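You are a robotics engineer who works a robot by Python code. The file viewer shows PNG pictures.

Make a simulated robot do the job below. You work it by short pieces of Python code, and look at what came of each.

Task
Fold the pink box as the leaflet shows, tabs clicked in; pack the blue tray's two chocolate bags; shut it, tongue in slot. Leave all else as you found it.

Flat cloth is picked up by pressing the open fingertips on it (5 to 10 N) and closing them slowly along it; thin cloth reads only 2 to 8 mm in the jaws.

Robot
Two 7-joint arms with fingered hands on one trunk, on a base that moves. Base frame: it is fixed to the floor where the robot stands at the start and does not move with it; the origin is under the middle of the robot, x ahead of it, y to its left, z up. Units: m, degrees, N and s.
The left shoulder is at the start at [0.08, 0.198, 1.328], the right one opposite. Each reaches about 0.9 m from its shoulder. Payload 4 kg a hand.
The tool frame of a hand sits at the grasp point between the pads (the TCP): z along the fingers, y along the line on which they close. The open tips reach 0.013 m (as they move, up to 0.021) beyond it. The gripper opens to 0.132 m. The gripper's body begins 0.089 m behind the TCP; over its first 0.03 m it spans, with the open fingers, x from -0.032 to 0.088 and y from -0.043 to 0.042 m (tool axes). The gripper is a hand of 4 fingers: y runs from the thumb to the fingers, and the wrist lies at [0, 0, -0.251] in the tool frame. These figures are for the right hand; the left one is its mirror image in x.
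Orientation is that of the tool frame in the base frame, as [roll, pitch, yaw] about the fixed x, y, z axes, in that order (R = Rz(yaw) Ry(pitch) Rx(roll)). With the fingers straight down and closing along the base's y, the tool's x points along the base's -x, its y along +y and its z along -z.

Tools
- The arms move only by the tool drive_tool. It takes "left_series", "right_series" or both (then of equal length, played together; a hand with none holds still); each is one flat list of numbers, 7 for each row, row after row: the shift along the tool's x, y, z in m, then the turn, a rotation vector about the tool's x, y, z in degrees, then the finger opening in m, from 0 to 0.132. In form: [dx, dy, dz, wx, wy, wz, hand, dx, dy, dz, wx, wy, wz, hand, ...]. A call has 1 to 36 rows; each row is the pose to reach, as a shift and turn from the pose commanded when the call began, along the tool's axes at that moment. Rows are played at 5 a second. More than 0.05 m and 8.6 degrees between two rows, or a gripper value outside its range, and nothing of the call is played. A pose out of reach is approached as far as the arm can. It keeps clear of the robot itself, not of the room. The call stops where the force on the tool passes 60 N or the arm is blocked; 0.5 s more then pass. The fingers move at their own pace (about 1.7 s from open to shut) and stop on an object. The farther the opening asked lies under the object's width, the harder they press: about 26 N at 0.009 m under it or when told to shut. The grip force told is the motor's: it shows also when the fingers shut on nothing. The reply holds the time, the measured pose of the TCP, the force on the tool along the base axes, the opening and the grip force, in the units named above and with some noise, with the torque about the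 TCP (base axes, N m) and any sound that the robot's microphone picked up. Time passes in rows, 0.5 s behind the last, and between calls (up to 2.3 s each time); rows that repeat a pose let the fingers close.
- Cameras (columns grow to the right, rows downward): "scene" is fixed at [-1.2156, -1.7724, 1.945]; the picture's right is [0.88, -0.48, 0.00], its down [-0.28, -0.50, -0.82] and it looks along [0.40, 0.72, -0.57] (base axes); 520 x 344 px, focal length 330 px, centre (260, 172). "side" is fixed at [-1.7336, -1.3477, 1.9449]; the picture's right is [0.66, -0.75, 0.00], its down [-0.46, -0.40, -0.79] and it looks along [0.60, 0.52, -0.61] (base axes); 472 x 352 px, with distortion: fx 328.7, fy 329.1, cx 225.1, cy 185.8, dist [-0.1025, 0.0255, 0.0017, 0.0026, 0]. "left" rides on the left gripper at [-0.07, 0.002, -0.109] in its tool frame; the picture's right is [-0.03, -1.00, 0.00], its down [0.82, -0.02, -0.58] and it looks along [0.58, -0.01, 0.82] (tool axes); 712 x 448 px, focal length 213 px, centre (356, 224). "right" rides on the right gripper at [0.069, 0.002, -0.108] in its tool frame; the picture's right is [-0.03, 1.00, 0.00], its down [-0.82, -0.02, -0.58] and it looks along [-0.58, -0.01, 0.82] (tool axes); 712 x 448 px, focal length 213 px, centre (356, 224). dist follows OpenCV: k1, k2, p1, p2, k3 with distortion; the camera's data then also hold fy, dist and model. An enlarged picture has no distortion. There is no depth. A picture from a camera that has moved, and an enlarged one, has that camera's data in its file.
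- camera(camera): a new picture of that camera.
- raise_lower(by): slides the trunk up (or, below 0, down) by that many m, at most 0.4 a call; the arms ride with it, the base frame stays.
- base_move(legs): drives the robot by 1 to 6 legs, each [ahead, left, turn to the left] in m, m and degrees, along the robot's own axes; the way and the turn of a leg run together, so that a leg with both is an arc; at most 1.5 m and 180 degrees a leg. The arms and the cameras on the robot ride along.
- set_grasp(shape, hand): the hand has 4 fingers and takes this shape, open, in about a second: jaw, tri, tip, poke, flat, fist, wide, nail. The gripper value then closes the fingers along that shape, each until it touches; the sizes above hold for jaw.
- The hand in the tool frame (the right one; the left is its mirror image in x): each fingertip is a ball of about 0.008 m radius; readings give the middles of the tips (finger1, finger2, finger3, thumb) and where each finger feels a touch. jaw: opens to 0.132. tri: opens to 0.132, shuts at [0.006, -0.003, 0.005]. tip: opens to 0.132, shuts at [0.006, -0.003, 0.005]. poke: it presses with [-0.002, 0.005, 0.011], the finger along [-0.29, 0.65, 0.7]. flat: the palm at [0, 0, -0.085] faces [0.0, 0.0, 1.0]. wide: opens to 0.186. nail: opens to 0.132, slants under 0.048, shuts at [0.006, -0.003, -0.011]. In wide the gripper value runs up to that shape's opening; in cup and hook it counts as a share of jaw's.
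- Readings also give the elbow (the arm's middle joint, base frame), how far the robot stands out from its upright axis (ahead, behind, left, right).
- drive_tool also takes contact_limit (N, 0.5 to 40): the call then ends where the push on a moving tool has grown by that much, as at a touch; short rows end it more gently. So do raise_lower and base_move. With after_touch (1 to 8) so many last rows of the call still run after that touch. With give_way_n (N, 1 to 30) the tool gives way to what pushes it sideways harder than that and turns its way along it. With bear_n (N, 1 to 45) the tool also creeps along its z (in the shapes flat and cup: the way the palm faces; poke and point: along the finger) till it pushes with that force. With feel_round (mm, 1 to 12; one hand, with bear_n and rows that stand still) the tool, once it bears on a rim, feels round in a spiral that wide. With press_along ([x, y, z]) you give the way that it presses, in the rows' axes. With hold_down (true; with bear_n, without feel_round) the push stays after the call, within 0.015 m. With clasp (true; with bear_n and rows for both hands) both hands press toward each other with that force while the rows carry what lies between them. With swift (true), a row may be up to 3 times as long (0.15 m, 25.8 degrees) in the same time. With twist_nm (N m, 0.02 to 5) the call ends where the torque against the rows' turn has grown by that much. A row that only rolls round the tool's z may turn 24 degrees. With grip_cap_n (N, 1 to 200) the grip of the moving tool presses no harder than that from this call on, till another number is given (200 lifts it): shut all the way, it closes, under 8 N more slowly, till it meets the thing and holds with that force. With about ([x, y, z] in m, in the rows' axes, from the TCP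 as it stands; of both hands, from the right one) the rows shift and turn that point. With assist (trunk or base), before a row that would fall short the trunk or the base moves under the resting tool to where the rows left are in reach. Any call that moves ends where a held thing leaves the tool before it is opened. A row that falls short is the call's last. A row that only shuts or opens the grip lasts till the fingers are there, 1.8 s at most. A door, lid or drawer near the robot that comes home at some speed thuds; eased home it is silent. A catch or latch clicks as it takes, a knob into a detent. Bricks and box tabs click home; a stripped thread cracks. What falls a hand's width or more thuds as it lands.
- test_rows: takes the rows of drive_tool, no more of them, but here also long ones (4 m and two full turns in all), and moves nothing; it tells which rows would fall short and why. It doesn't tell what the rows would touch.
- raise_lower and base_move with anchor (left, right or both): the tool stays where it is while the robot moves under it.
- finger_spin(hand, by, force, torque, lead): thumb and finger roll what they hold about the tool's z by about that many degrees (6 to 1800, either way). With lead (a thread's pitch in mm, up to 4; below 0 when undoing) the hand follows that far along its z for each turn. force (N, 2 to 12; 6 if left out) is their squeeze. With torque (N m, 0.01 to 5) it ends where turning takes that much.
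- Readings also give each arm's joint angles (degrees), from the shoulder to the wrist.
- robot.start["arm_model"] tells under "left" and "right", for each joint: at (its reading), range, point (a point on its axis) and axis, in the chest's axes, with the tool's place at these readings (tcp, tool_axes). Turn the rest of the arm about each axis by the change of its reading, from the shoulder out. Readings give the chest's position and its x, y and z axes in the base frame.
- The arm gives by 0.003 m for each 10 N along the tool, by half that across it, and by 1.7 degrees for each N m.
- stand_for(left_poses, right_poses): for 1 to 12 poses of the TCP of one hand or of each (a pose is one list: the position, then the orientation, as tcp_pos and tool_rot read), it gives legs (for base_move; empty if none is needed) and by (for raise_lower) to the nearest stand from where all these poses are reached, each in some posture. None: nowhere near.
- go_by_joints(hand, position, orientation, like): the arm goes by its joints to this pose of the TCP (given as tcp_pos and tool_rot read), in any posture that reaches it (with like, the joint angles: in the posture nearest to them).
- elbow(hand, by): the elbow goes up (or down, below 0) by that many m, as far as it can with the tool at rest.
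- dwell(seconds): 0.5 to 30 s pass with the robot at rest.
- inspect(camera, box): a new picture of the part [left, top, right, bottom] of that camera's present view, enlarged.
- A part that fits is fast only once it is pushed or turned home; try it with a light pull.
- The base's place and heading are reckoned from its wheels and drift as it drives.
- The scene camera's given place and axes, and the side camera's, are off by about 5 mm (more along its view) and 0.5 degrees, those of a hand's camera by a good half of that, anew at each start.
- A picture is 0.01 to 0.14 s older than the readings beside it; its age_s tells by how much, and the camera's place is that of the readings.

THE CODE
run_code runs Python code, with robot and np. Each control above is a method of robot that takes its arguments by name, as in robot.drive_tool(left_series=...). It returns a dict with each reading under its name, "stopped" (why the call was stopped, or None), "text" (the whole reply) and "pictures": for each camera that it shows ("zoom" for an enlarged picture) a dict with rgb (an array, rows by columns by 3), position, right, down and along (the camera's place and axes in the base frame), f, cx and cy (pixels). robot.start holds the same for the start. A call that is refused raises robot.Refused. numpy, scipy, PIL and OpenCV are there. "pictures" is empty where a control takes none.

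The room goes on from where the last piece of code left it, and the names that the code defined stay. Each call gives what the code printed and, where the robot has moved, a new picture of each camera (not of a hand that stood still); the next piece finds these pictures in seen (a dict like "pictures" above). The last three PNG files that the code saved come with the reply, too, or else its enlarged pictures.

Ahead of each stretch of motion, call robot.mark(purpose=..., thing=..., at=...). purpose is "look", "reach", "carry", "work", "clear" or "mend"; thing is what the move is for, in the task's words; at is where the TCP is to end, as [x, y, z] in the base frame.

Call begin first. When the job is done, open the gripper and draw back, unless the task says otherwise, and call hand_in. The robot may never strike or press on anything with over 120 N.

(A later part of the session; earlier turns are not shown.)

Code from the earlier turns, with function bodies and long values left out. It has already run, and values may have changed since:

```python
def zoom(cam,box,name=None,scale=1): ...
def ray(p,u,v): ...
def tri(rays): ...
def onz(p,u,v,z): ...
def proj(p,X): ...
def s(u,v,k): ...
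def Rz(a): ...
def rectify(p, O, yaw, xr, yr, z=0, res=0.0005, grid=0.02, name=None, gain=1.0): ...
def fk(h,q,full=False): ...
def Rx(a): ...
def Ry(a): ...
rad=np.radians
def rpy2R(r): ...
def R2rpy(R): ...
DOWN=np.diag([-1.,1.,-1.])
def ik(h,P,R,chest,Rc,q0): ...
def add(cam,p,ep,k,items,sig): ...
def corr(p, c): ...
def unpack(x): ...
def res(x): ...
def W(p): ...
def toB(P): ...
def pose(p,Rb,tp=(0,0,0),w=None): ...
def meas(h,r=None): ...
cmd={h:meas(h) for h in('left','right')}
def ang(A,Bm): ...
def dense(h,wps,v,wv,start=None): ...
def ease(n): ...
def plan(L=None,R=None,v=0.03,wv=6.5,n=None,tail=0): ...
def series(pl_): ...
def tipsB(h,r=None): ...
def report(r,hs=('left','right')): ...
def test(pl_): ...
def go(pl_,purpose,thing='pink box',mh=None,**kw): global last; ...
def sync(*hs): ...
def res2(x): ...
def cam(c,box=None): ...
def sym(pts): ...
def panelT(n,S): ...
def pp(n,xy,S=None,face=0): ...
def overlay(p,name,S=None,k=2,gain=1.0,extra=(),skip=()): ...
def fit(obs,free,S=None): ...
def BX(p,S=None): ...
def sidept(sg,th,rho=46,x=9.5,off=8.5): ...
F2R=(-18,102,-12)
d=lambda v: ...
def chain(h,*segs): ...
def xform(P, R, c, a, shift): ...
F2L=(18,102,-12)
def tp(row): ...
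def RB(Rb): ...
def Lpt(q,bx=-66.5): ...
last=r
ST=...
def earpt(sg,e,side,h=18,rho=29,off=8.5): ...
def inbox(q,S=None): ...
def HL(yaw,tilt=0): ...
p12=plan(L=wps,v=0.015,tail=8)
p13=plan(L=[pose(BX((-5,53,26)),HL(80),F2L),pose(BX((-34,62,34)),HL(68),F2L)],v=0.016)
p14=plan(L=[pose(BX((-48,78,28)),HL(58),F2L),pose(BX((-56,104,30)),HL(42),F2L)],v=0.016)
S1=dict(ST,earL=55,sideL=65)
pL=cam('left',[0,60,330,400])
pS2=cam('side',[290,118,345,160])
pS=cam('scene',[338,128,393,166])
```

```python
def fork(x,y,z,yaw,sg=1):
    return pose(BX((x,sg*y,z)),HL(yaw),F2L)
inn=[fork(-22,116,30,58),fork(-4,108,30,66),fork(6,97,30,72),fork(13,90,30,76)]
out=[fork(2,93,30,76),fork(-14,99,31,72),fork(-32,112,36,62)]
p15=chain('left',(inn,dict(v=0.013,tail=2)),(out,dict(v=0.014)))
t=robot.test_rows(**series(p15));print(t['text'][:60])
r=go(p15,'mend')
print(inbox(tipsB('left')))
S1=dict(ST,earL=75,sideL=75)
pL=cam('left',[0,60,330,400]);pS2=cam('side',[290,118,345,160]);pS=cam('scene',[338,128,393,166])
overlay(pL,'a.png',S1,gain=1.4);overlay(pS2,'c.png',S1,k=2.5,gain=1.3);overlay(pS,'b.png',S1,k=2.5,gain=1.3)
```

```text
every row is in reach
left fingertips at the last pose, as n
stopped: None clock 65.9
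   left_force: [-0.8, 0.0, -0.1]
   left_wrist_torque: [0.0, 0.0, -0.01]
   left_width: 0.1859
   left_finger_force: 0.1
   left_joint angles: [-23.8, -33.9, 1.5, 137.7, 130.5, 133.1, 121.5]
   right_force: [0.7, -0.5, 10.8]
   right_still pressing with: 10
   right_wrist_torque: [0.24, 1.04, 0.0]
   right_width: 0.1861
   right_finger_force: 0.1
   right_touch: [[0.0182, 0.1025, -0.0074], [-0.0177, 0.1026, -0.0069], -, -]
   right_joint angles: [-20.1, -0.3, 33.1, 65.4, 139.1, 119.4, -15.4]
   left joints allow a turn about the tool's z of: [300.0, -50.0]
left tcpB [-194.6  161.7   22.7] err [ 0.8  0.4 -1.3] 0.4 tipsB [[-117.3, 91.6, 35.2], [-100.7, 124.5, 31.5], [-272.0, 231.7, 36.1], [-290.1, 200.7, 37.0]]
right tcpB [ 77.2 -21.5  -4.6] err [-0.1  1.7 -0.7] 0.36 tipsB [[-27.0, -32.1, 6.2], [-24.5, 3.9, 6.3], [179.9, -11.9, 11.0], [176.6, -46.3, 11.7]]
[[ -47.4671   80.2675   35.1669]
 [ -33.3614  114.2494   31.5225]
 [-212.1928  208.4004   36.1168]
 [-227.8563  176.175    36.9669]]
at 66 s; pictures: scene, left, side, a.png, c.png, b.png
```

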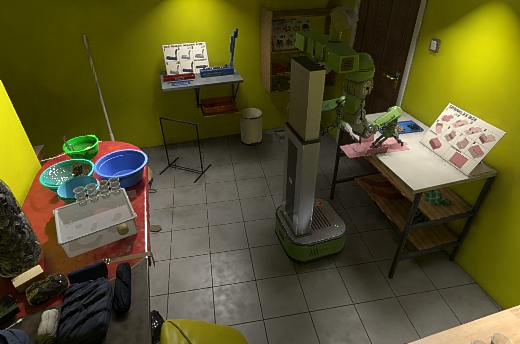

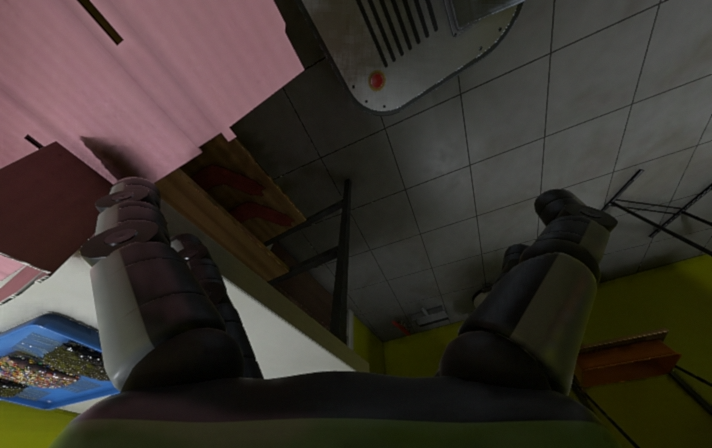

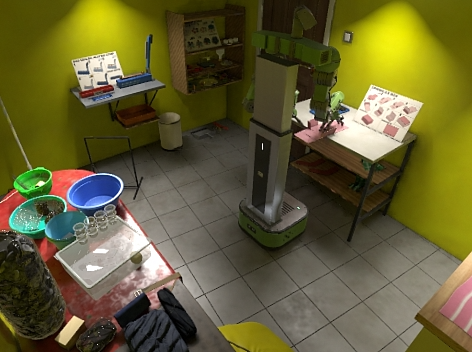

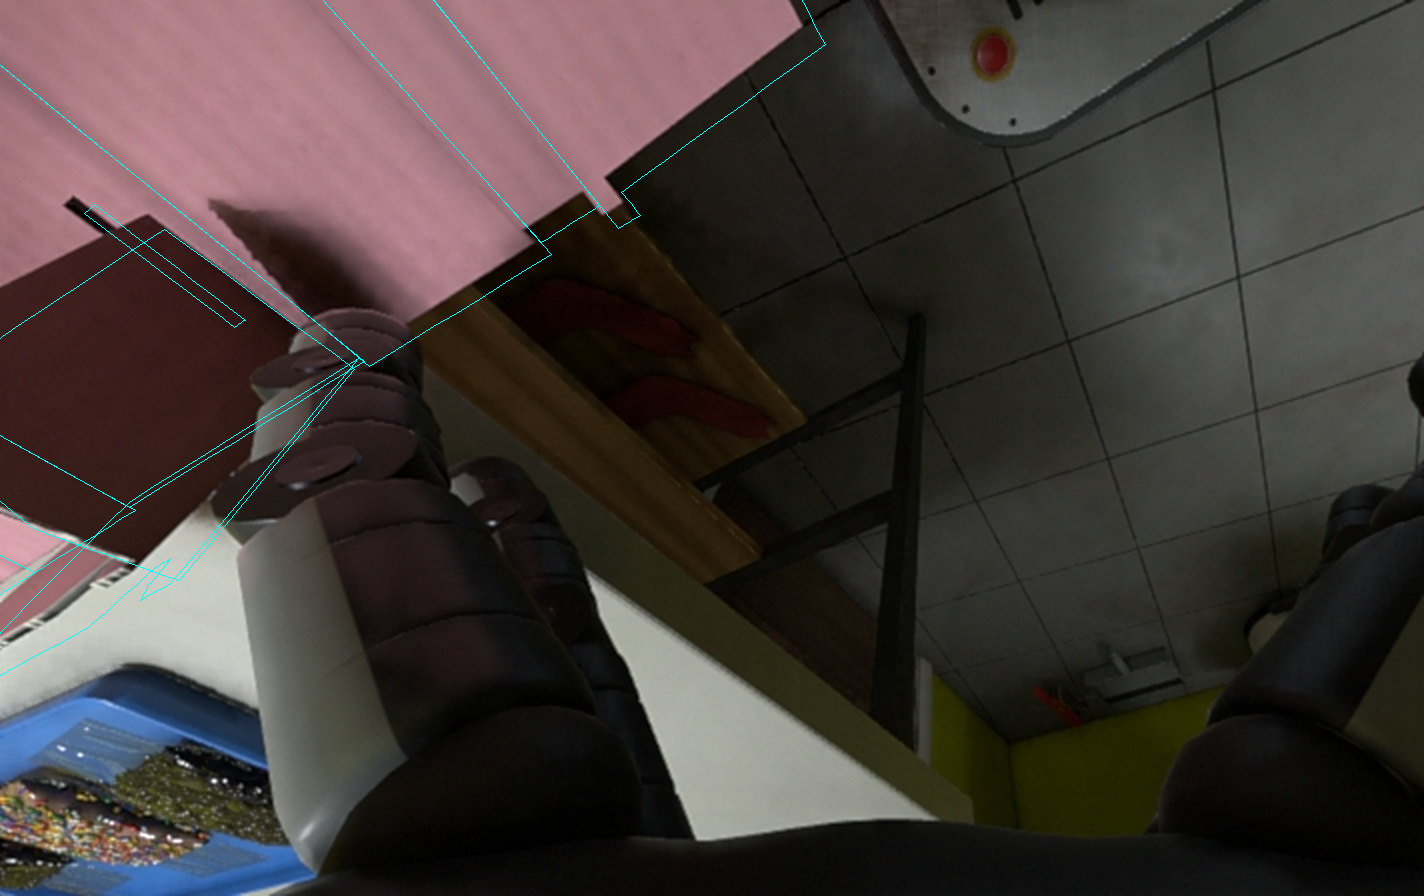

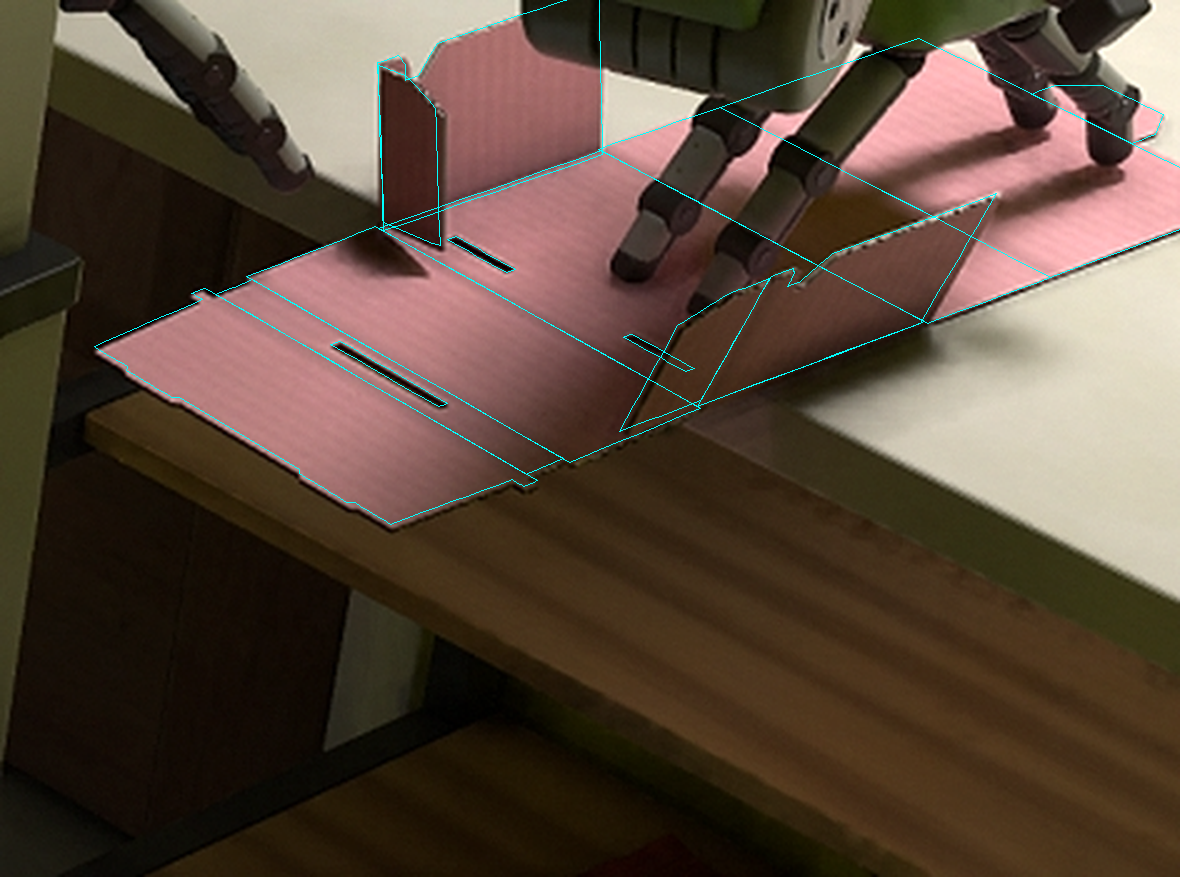

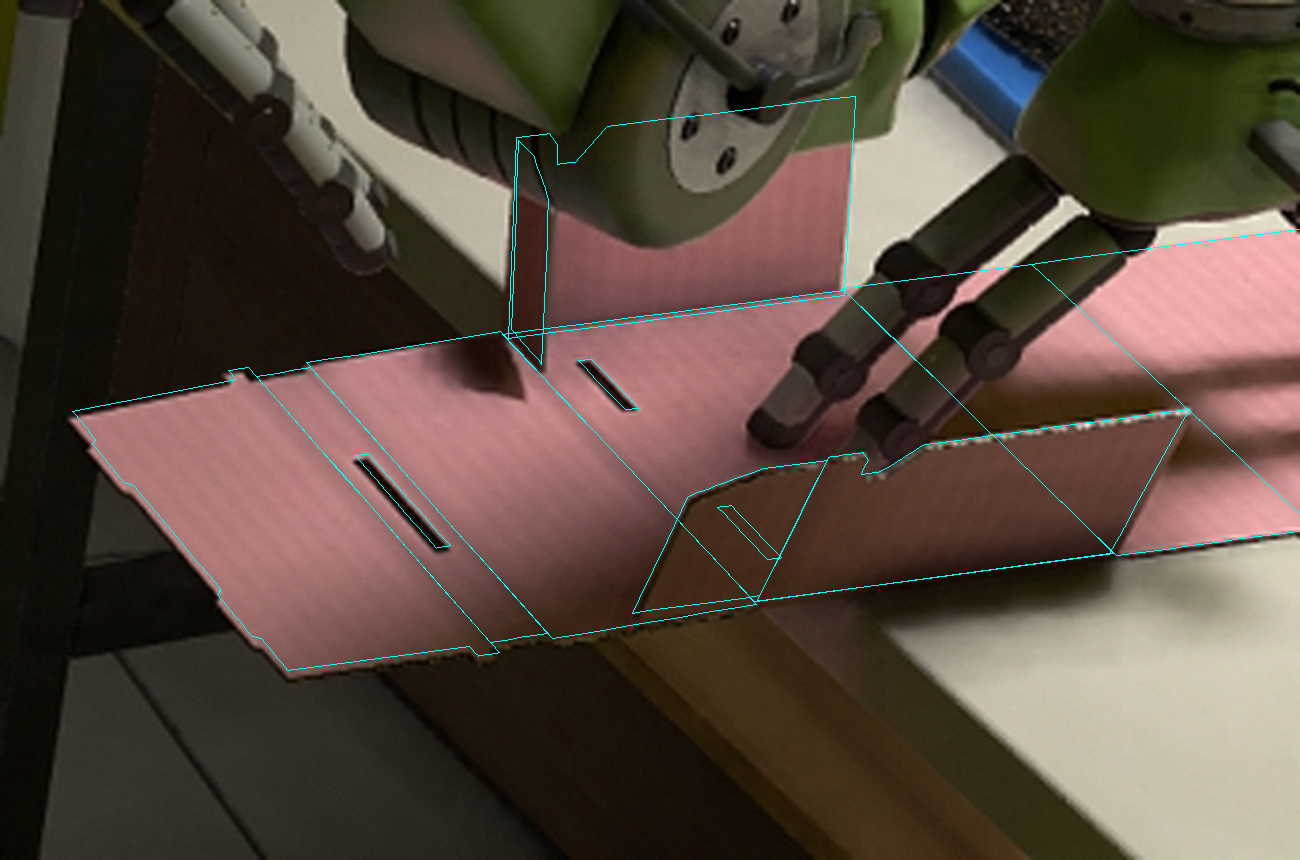

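```python
ST.update(sideL=76,earL=78)
THL=(-17.9,-101.5,-14.4)
def HF(psi,roll,pitch): return RB(Rz(rad(psi))@Rx(rad(roll))@Ry(rad(-pitch))@Rz(rad(270))@DOWN)
def HR(yaw,tilt=0,pitch=0): return RB(Ry(rad(-pitch))@Rz(rad(yaw))@Rx(rad(tilt))@DOWN)
F1R=(18,102,-12)
Lw=[pose(BX((-135,180,70)),HL(68)),pose(BX((-70,165,95)),HL(80)),pose(BX((30,80,100)),HF(6,1,6),THL),pose(BX((74,76,72)),HF(14,2,11),THL),pose(BX((77,64,20)),HF(15,2,12),THL)]
P,R=cmd['right']
Rw=[(P+d((0,0,40)),R,None),pose(BX((135,-75,88)),HR(68)),pose(BX((60,-170,88)),HR(30)),pose(BX((4,-128,62)),HR(-6,3),F2R),pose(BX((9,-124,32)),HR(-18,2),F2R)]
p16=plan(L=Lw,R=Rw)
for a,b in zip(p16['left'],p16['right']):
    A_,B_=inbox(tp(a)),inbox(tp(b));print(np.round(A_[[1,2,3]]).tolist(),np.round(B_[[0,1,3]]).tolist(),round(np.linalg.norm(A_[:,None]-B_[None],axis=2).min()),round(np.linalg.norm(a[0]-b[0])*1000))
t=robot.test_rows(**series(p16));print(t['text'][:300])
def chestT():
    return np.array(last['chest position']),np.array(last['chest axes']).T
def qof(h,row,q0=None):
    c,Rc=chestT();return ik(h,row[0],row[1],c,Rc,np.array(q0 if q0 is not None else last[h+'_joint angles']))
print(qof('left',p16['left'][-1]),qof('left',pose(BX((77,61,7)),HF(-3,8,12),THL)))
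q0=[9,-28,24,112,135,139,100]
for nm,row in (('ear',pose(BX((21,-90,28)),HR(-80),F2R)),('lift',pose(BX((-42,-68,-35)),HR(-35),F1R)),('up',pose(BX((-9,-64,45)),HR(-55),F1R)),('top',pose(BX((-9,-60,122)),HR(-90),F1R)),('top2',pose(BX((-9,-60,122)),HR(-90,0,15),(18,50,5))),('mid',pose(BX((60,-60,71)),HR(-90,0,25),(18,40,5))),('end',pose(BX((27,-52,30)),HR(-90),(18,18,5)))):
    q,e=qof('right',row,q0);print(nm,np.round(q),round(e,1))
```

```text
[[-51.0, 92.0, 46.0], [-232.0, 185.0, 47.0], [-216.0, 217.0, 47.0]] [[53.0, -38.0, 20.0], [53.0, -2.0, 20.0], [257.0, -37.0, 26.0]] 142 338
[[-51.0, 111.0, 63.0], [-236.0, 197.0, 64.0], [-221.0, 229.0, 64.0]] [[53.0, -38.0, 44.0], [53.0, -2.0, 44.0], [257.0, -37.0, 50.0]] 155 348
[[-48.0, 124.0, 79.0], [-237.0, 202.0, 80.0], [-223.0, 235.0, 80.0]] [[50.0, -34.0, 65.0], [53.0, 1.0, 65.0], [253.0, -54.0, 70.0]] 160 355
[[-35.0, 129.0, 91.0], [-228.0, 195.0, 92.0], [-217.0, 229.0, 92.0]] [[44.0, -40.0, 84.0], [51.0, -5.0, 84.0], [244.0, -82.0, 88.0]] 160 353
[[-9.0, 130.0, 101.0], [-206.0, 182.0, 102.0], [-197.0, 217.0, 102.0]] [[37.0, -49.0, 97.0], [49.0, -15.0, 97.0], [231.0, -113.0, 99.0]] 156 339
[[20.0, 129.0, 107.0], [-180.0, 169.0, 108.0], [-173.0, 204.0, 108.0]] [[31.0, -55.0, 100.0], [46.0, -22.0, 100.0], [217.0, -139.0, 101.0]] 154 323
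[[44.0, 127.0, 108.0], [-158.0, 158.0, 107.0], [-152.0, 194.0, 107.0]] [[25.0, -61.0, 100.0], [43.0, -30.0, 100.0], [200.0, -165.0, 101.0]] 157 312
[[67.0, 122.0, 110.0], [-135.0, 147.0, 106.0], [-131.0, 182.0, 107.0]] [[18.0, -67.0, 100.0], [39.0, -39.0, 100.0], [181.0, -190.0, 101.0]] 163 302
[[91.0, 116.0, 111.0], [-112.0, 134.0, 106.0], [-109.0, 170.0, 106.0]] [[11.0, -74.0, 100.0], [35.0, -48.0, 100.0], [159.0, -214.0, 101.0]] 174 294
[[115.0, 109.0, 112.0], [-89.0, 121.0, 105.0], [-87.0, 157.0, 105.0]] [[3.0, -81.0, 100.0], [31.0, -58.0, 100.0], [136.0, -237.0, 101.0]] 187 289
[[139.0, 103.0, 114.0], [-65.0, 108.0, 103.0], [-64.0, 144.0, 104.0]] [[-3.0, -87.0, 100.0], [27.0, -67.0, 100.0], [112.0, -256.0, 101.0]] 198 287
[[162.0, 98.0, 115.0], [-42.0, 97.0, 102.0], [-42.0, 133.0, 103.0]] [[-9.0, -92.0, 100.0], [23.0, -76.0, 100.0], [87.0, -273.0, 100.0]] 184 290
[[185.0, 95.0, 116.0], [-19.0, 88.0, 101.0], [-20.0, 124.0, 102.0]] [[-15.0, -98.0, 98.0], [18.0, -85.0, 98.0], [60.0, -288.0, 96.0]] 177 300
[[207.0, 95.0, 117.0], [4.0, 82.0, 100.0], [1.0, 118.0, 101.0]] [[-22.0, -106.0, 92.0], [13.0, -96.0, 92.0], [32.0, -302.0, 89.0]] 178 317
[[228.0, 99.0, 119.0], [26.0, 80.0, 99.0], [22.0, 116.0, 99.0]] [[-28.0, -113.0, 85.0], [7.0, -107.0, 85.0], [4.0, -314.0, 79.0]] 188 341
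[[251.0, 111.0, 118.0], [52.0, 79.0, 90.0], [46.0, 115.0, 91.0]] [[-32.0, -119.0, 75.0], [4.0, -117.0, 76.0], [-23.0, -323.0, 68.0]] 203 371
[[269.0, 123.0, 109.0], [73.0, 77.0, 72.0], [65.0, 112.0, 74.0]] [[-33.0, -123.0, 66.0], [3.0, -126.0, 66.0], [-45.0, -327.0, 57.0]] 214 394
[[269.0, 121.0, 93.0], [75.0, 72.0, 54.0], [66.0, 107.0, 55.0]] [[-30.0, -123.0, 54.0], [6.0, -129.0, 54.0], [-65.0, -324.0, 45.0]] 213 396
[[270.0, 117.0, 72.0], [76.0, 67.0, 32.0], [67.0, 102.0, 33.0]] [[-27.0, -117.0, 40.0], [8.0, -126.0, 40.0], [-81.0, -314.0, 33.0]] 205 390
[[270.0, 114.0, 60.0], [77.0, 64.0, 19.0], [68.0, 99.0, 20.0]] [[-25.0, -113.0, 32.0], [9.0, -124.0, 32.0], [-88.0, -307.0, 26.0]] 200 385
right hand would fall short: row 19, 20 (row 19: the arm would meet the robot's body; short by 0.008 m and 3.0 degrees; no clear posture reaches the last pose from here; it does with the base 0.0 m ahead and 0.1 to the left; it does with the tool turned by [-12.0, 8.0, 0.0] degrees about the base ax
(array([-20.0164,  13.5717,  -1.1225,  96.0731, 129.6192, 122.8761,
       165.2314]), np.float64(0.00027865510507493356)) (array([-25.7083,  16.5088,  -2.1956,  90.7755, 129.0285, 117.9838,
       154.9206]), np.float64(0.0003046205894496238))
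ear [-30. -34.  16. 124. 130. 134. 156.] 0.0
lift [-10. -40.  14. 117. 144. 111. 103.] 0.0
up [-17. -41.  21. 126. 130. 135. 117.] 0.0
top [-39. -50.  44. 123. 107. 163. 151.] 0.0
top2 [-42. -36.  20. 138. 110. 146. 163.] 0.0
mid [-31. -15. -12. 141. 127. 118. 171.] 12.1
end [-23. -19.  21. 111. 121. 147. 149.] 0.0
at 66 s; pictures: scene, side
```

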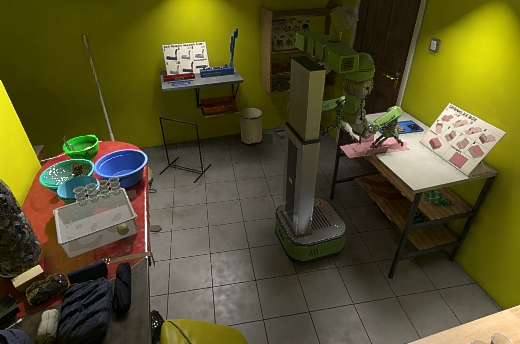

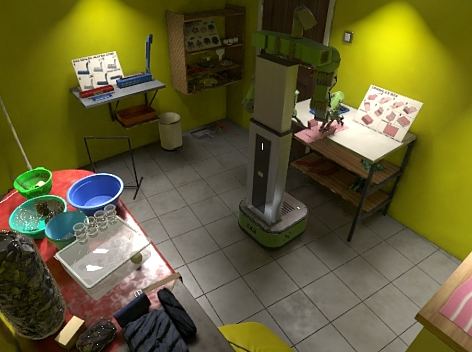

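```python
def HF2(psi,roll,pitch): return RB(Rz(rad(psi))@Rx(rad(roll))@Ry(rad(-pitch))@Rz(rad(90))@DOWN)
F2Lh=(17.7,102.3,-12)
Rk=[('ear0',pose(BX((9,-124,32)),HR(-18,2),F2R)),('ear',pose(BX((21,-90,28)),HR(-80),F2R)),('lift',pose(BX((-42,-68,-35)),HR(-35),F1R)),('up',pose(BX((-9,-64,45)),HR(-55),F1R)),('top',pose(BX((-9,-60,122)),HR(-90),F1R)),('top2',pose(BX((-9,-60,122)),HR(-90,0,15),(18,50,5))),('mid',pose(BX((60,-60,71)),HR(-90,0,25),(18,40,5))),('end',pose(BX((27,-52,30)),HR(-90),(18,18,5)))]
Lk=[('h1',pose(BX((77,61,7)),HF(15,2,10),THL)),('h2',pose(BX((77,61,7)),HF(-3,8,10),THL))]
f6=lambda row:[float(a) for a in np.r_[row[0],R2rpy(row[1])]]
print(robot.stand_for(left_poses=[f6(r_) for n,r_ in Lk],right_poses=[f6(r_) for n,r_ in Rk])['text'])
c,Rc=chestT();print('chest in box',inbox(toB(c)))
for dx,dy,dz,dh in ((-0.10,0,0.05,0),(-0.12,0.0,0.06,-4),(-0.10,0.05,0.08,-4)):
    print(dx,dy,dz,dh);c2=c+Rc@np.array([dx,dy,dz]);R2=Rc@Rz(rad(dh))
    for h,K,q0 in(('right',Rk,[0,-10,20,100,135,130,100]),('left',Lk,[-20,20,5,80,130,120,150])):
        for n,row in K:
            q,e=ik(h,row[0],row[1],c2,R2,np.array(q0,float));print('  ',h,n,np.round(q),round(e,1))
```

```text
legs: [[0.0, -0.075, 0.0]]
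by: 0.0
chest in box [-335.1791  -12.9506  529.6922]
-0.1 0 0.05 0
   right ear0 [  8. -17.  18.  99. 139. 123.  63.] 0.0
   right ear [-20. -14.   8. 107. 136. 125. 151.] 0.0
   right lift [ -6. -19.  10.  97. 146. 107. 102.] 0.0
   right up [-11. -21.  16. 107. 134. 129. 115.] 0.0
   right top [-25. -24.  26. 114. 113. 157. 143.] 0.0
   right top2 [-27. -20.  16. 121. 125. 130. 162.] 0.0
   right mid [-21.  -2. -12. 120. 139. 103. 171.] 9.9
   right end [-17.  -0.  12.  91. 134. 129. 156.] 0.0
   left h1 [-14.  38. -12.  62. 147.  96. 171.] 18.9
   left h2 [-21.  40.  -6.  50. 143.  90. 167.] 0.0
-0.12 0.0 0.06 -4
   right ear0 [  2. -10.  16.  92. 141. 120.  66.] 0.0
   right ear [-23. -10.  11.  97. 138. 122. 152.] 0.0
   right lift [-10. -12.   9.  91. 147. 105. 103.] 0.0
   right up [-15. -15.  15. 101. 135. 126. 116.] 0.0
   right top [-27. -17.  23. 109. 116. 153. 144.] 0.0
   right top2 [-28. -15.  16. 114. 127. 127. 162.] 0.0
   right mid [-23.   3. -12. 113. 141. 100. 171.] 10.7
   right end [-20.   7.  10.  83. 137. 123. 159.] 0.0
   left h1 [ -9.  39. -12.  58. 150.  93. 171.] 21.4
   left h2 [-16.  43.  -8.  45. 145.  85. 169.] 0.0
-0.1 0.05 0.08 -4
   right ear0 [ 11. -11.  14.  91. 144. 116.  60.] 0.0
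   right ear [-15. -15.  10. 100. 141. 116. 147.] 0.0
   right lift [ -0. -15.   7.  90. 149. 100.  95.] 0.0
   right up [ -5. -18.  14. 102. 139. 120. 110.] 0.0
   right top [-19. -22.  19. 114. 123. 145. 143.] 0.0
   right top2 [-20. -22.  14. 118. 134. 119. 159.] 0.0
   right mid [-17.  -3. -12. 115. 146.  91. 171.] 1.5
   right end [-14.   1.  10.  86. 139. 120. 154.] 0.0
   left h1 [-13.  38. -12.  58. 153.  91. 171.] 40.7
   left h2 [-20.  44. -12.  46. 148.  83. 171.] 15.1
at 66 s; pictures: scene, side
```

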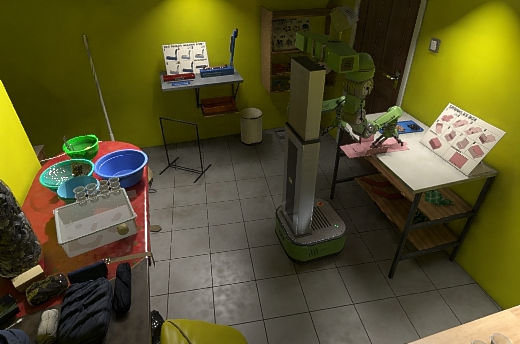

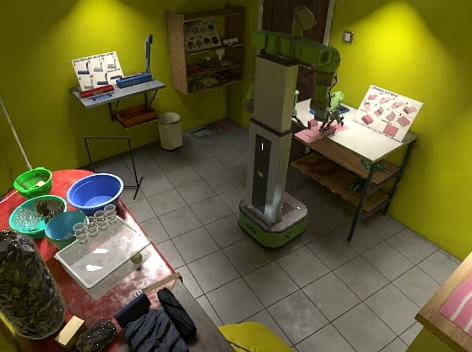

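```python
robot.mark(purpose='reach',thing='pink box',at=[float(a) for a in meas('right')[0]])
r=robot.base_move(legs=[[-0.10,0.02,0]],anchor='right');last=r;sync('left','right');report(r)
print(r['robot x, y, heading'],r['chest position'])
pR=cam('right');pS2=cam('side',[290,118,345,160]);pS=cam('scene',[338,128,393,166])
overlay(pR,'a.png',gain=1.2);overlay(pS,'b.png',k=2.5,gain=1.3)
```

```text
stopped: None clock 68.7
   left_force: [-0.3, -0.1, 0.5]
   left_wrist_torque: [0.03, 0.01, -0.03]
   left_width: 0.1859
   left_finger_force: 0.0
   left_joint angles: [-24.0, -33.9, 1.6, 137.8, 130.4, 133.4, 121.6]
   right_force: [-2.3, 0.7, 9.8]
   right_still pressing with: 10
   right_wrist_torque: [0.22, 1.01, -0.01]
   right_width: 0.1861
   right_finger_force: 0.0
   right_touch: [[0.0181, 0.1026, -0.0076], [-0.0176, 0.1031, -0.0066], -, -]
   right_joint angles: [-14.3, 23.5, 21.1, 45.8, 145.2, 108.0, -15.2]
left tcpB [-294.5  179.5   24. ] err [0. 0. 0.] 0.0 tipsB [[-217.2, 109.4, 36.5], [-200.6, 142.3, 32.8], [-371.9, 249.5, 37.4], [-390.0, 218.5, 38.3]]
right tcpB [ 77.3 -21.1  -4.6] err [0. 0. 0.] 0.0 tipsB [[-26.9, -31.7, 6.0], [-24.8, 4.4, 6.5], [180.0, -11.5, 11.1], [176.7, -45.9, 11.9]]
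[-0.1256, -0.3308, -10.9] [-0.12, -0.3281, 1.3309]
at 69 s; pictures: scene, left, side, a.png, b.png
```

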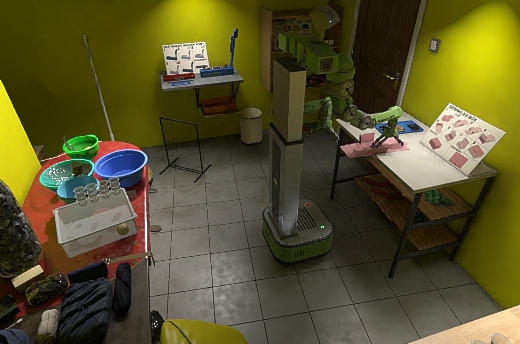

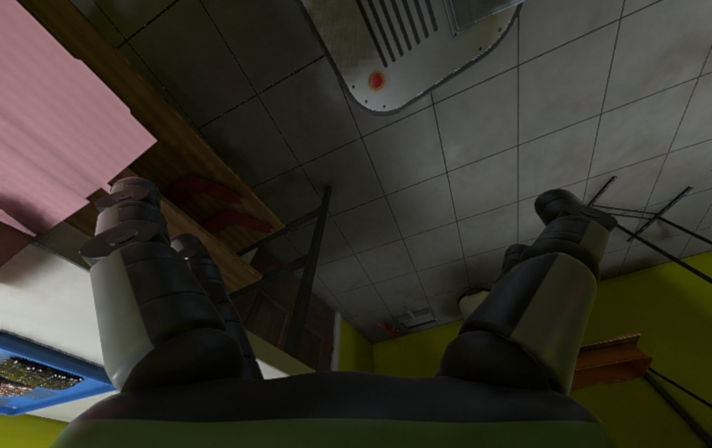

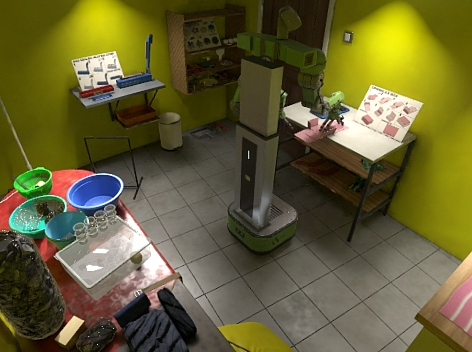

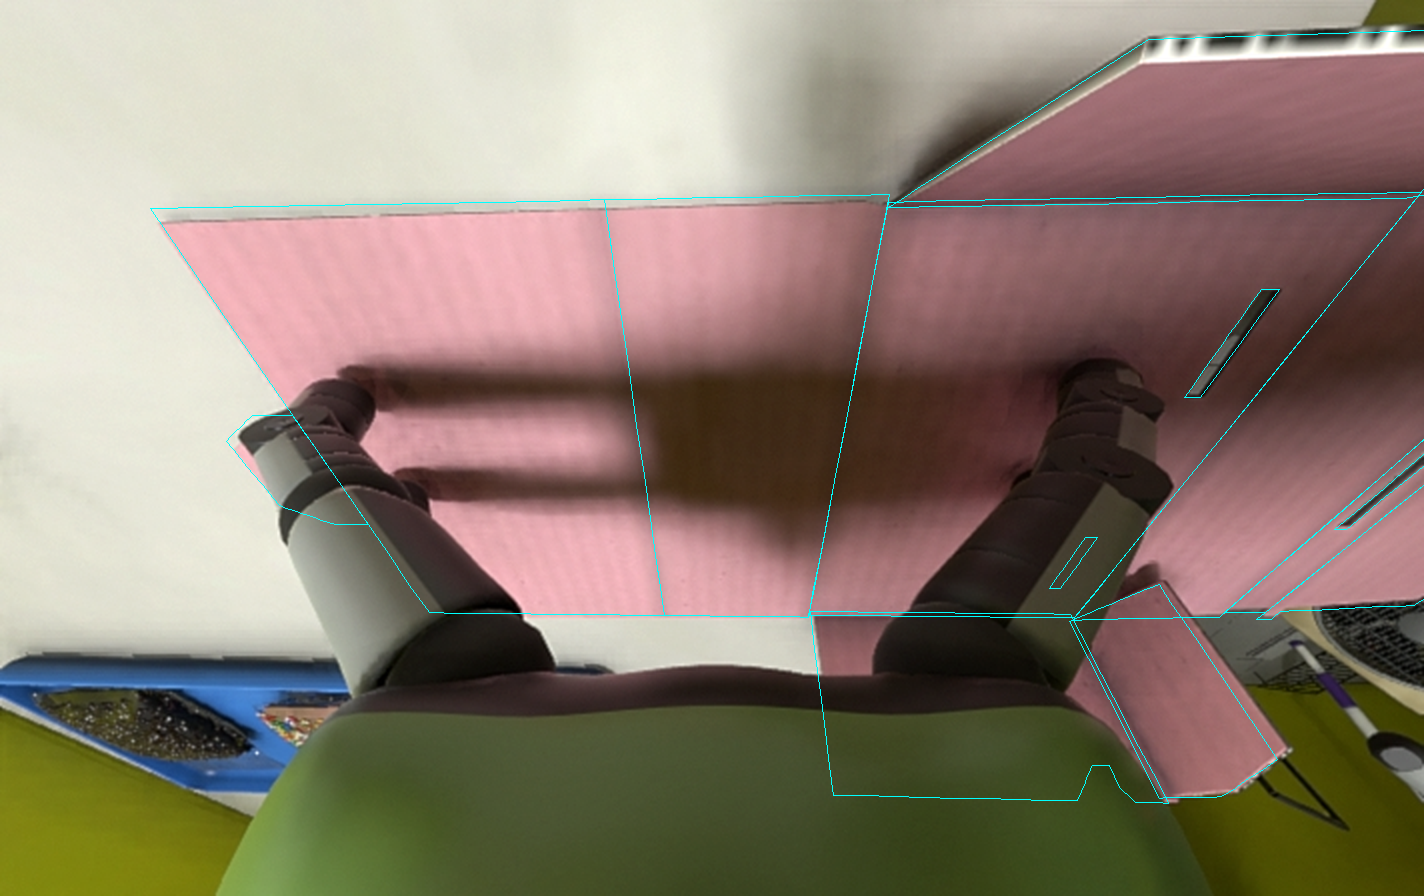

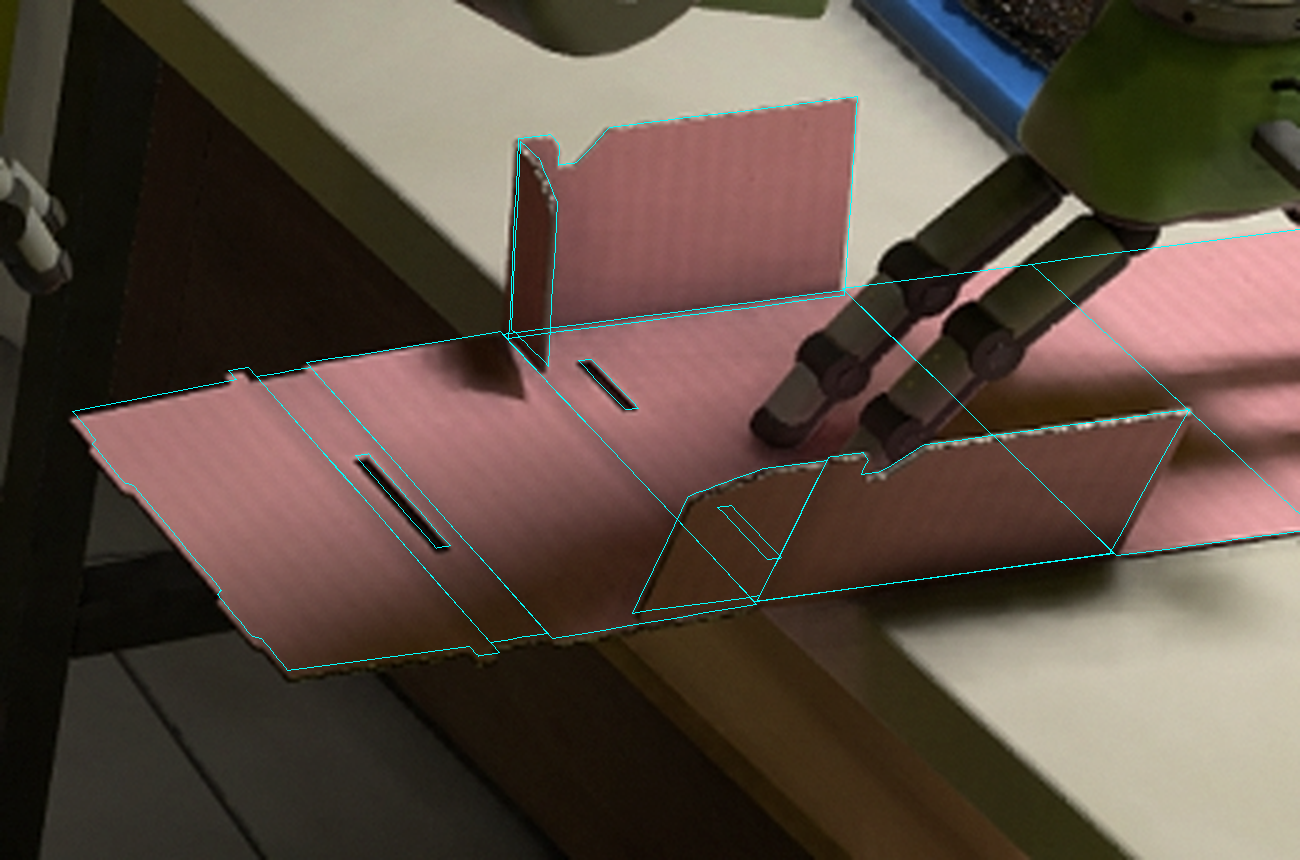

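```python
THR=(17.2,-101.4,-14.1);F3R=(-17.5,-102.1,-13.2)
def HT(yaw,pitch=0): return RB(Ry(rad(-pitch))@Rz(rad(180+yaw))@DOWN)   # thumb pair leads; yaw 0: points +y, -90: points +x
Lw=[pose(BX((-165,190,75)),HL(42)),pose(BX((-40,190,100)),HL(-5)),pose(BX((82,82,102)),HF2(32,0,8),F2Lh),pose(BX((76,76,72)),HF2(16,0,12),F2Lh),pose(BX((77,63,20)),HF2(15,0,12),F2Lh)]
P,R=cmd['right']
Rw=[(P+d((0,0,42)),R,None),pose(BX((135,-75,88)),HT(-76)),pose(BX((60,-170,88)),HT(-45)),pose(BX((8,-130,64)),HT(-24),THR),pose(BX((9,-124,32)),HT(-18),THR)]
p16=plan(L=Lw,R=Rw,wv=7)
for a,b in zip(p16['left'],p16['right']):
    A_,B_=inbox(tp(a)),inbox(tp(b));print(np.round(A_[[0,1,2]]).astype(int).tolist(),np.round(B_[[0,2,3]]).astype(int).tolist(),round(np.linalg.norm(A_[:,None]-B_[None],axis=2).min()),round(np.linalg.norm(a[0]-b[0])*1000))
t=robot.test_rows(**series(p16));print(t['text'][:300])
```

```text
[[-124, 124, 46], [-142, 93, 45], [-317, 198, 46]] [[53, -36, 14], [257, 0, 20], [257, -36, 20]] 218 417
[[-109, 127, 63], [-130, 98, 63], [-294, 220, 64]] [[53, -36, 31], [257, 0, 37], [257, -36, 37]] 208 405
[[-93, 128, 80], [-118, 101, 80], [-267, 241, 81]] [[53, -36, 48], [257, 1, 54], [257, -35, 54]] 197 392
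[[-80, 125, 89], [-108, 102, 89], [-239, 258, 90]] [[52, -49, 65], [253, 0, 70], [256, -36, 70]] 191 381
[[-70, 120, 95], [-100, 100, 95], [-211, 271, 96]] [[49, -70, 82], [247, -9, 85], [252, -45, 85]] 192 373
[[-62, 113, 100], [-94, 97, 100], [-184, 280, 101]] [[45, -94, 94], [239, -22, 97], [246, -57, 97]] 199 367
[[-55, 106, 104], [-89, 94, 104], [-156, 287, 105]] [[41, -116, 100], [230, -32, 101], [239, -67, 101]] 206 362
[[-49, 99, 107], [-84, 91, 107], [-127, 291, 108]] [[37, -137, 100], [219, -39, 101], [230, -74, 101]] 215 356
[[-42, 93, 110], [-78, 89, 110], [-96, 293, 111]] [[32, -160, 100], [207, -48, 101], [220, -81, 101]] 227 351
[[-35, 88, 111], [-71, 89, 111], [-64, 293, 112]] [[27, -182, 100], [192, -57, 101], [209, -89, 101]] 242 349
[[-25, 86, 112], [-61, 91, 112], [-30, 293, 114]] [[21, -203, 100], [176, -66, 101], [195, -96, 101]] 252 348
[[-9, 84, 111], [-44, 94, 110], [11, 290, 117]] [[15, -223, 100], [159, -74, 101], [180, -103, 101]] 231 347
[[11, 84, 110], [-23, 98, 109], [55, 286, 120]] [[8, -240, 100], [140, -81, 101], [163, -108, 101]] 210 349
[[32, 84, 109], [1, 102, 108], [101, 279, 122]] [[1, -255, 100], [120, -85, 101], [145, -111, 101]] 191 353
[[52, 85, 107], [23, 106, 107], [144, 270, 125]] [[-11, -266, 99], [98, -90, 100], [125, -114, 100]] 181 361
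[[69, 85, 106], [43, 109, 105], [182, 257, 127]] [[-28, -278, 96], [72, -96, 97], [100, -118, 97]] 181 374
[[80, 84, 104], [57, 112, 104], [213, 241, 129]] [[-45, -289, 91], [44, -102, 92], [73, -123, 92]] 190 389
[[83, 82, 102], [63, 112, 102], [233, 222, 131]] [[-60, -299, 84], [18, -108, 85], [48, -127, 85]] 201 401
[[80, 79, 95], [64, 111, 95], [244, 200, 130]] [[-72, -308, 76], [-4, -112, 77], [27, -129, 77]] 209 406
[[77, 76, 81], [66, 110, 81], [254, 176, 121]] [[-76, -314, 67], [-20, -115, 68], [13, -130, 68]] 214 405
[[77, 72, 62], [68, 106, 62], [259, 160, 105]] [[-70, -317, 56], [-26, -115, 57], [8, -129, 57]] 212 399
[[78, 65, 36], [68, 100, 36], [260, 153, 80]] [[-60, -318, 39], [-26, -114, 40], [8, -126, 40]] 203 390
[[77, 63, 20], [68, 98, 20], [261, 149, 63]] [[-53, -318, 30], [-24, -113, 31], [10, -124, 31]] 199 385
every row is in reach
left fingertips at the last pose, as now bent (base frame): [[0.39, -0.375, 0.821], [0.394, -0.411, 0.818], [0.59, -0.415, 0.864], [0.589, -0.379, 0.865]]
right fingertips at the last pose, as now bent (base frame): [[0.156, -0.742, 0.822], [0.126, -0.722, 0.822], [0.242, -0.55
at 69 s; pictures: scene, side
```

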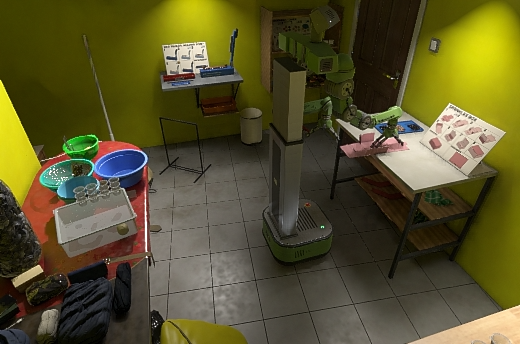

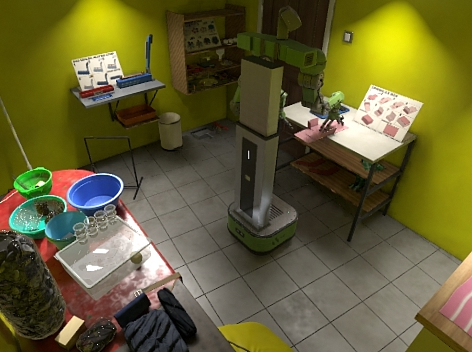

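```python
r=go(p16,'reach',mh='left');sync('left','right')
print(inbox(tipsB('left')),inbox(tipsB('right')),r['left_fingertips'])
pL=cam('left');pS2=cam('side',[290,118,345,160]);pS=cam('scene',[338,128,393,166])
overlay(pL,'a.png',gain=1.2);overlay(pS,'b.png',k=2.5,gain=1.3);overlay(pS2,'c.png',k=2.5,gain=1.3)
```

```text
stopped: None clock 74.7
   left_force: [0.1, 0.0, 0.7]
   left_wrist_torque: [-0.02, 0.02, 0.0]
   left_width: 0.1859
   left_finger_force: 0.0
   left_joint angles: [-17.5, 20.7, 21.5, 55.1, 141.5, 104.6, -5.4]
   right_force: [-0.5, 0.1, 0.1]
   right_wrist_torque: [0.02, -0.02, 0.01]
   right_width: 0.1861
   right_finger_force: 0.1
   right_joint angles: [9.9, -33.4, 48.4, 86.1, 137.0, 123.3, -119.9]
   left joints allow a turn about the tool's z of: [170.0, -180.0]
   right joints allow a turn about the tool's z of: [300.0, -50.0]
left tcpB [104.1 102.6  29.1] err [ 1.2  1.  -0.4] 0.41 tipsB [[-0.6, 100.2, 20.2], [12.2, 65.7, 18.1], [203.6, 103.9, 63.3], [195.2, 138.7, 64.1]]
right tcpB [-130.  -205.4    9.8] err [ 0.7 -1.9 -8.1] 1.74 tipsB [[-151.4, -306.7, 23.1], [-186.2, -292.9, 22.1], [-108.2, -104.2, 22.8], [-76.5, -117.7, 24.7]]
[[ 68.3312  97.5485  20.2236]
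 [ 83.6258  64.1093  18.0874]
 [271.6576 116.4143  63.3041]
 [260.7067 150.5312  64.1124]] [[ -51.7284 -319.5129   23.0767]
 [ -87.4056 -308.3359   22.0664]
 [ -23.7178 -114.3158   22.8293]
 [   8.895  -125.4631   24.75  ]] [[-0.0179, 0.1028, -0.0126], [0.0184, 0.0975, -0.0093], [0.0179, -0.1028, -0.0133], [-0.0179, -0.1015, -0.0144]]
at 75 s; pictures: scene, right, left, side, a.png, b.png, c.png
```

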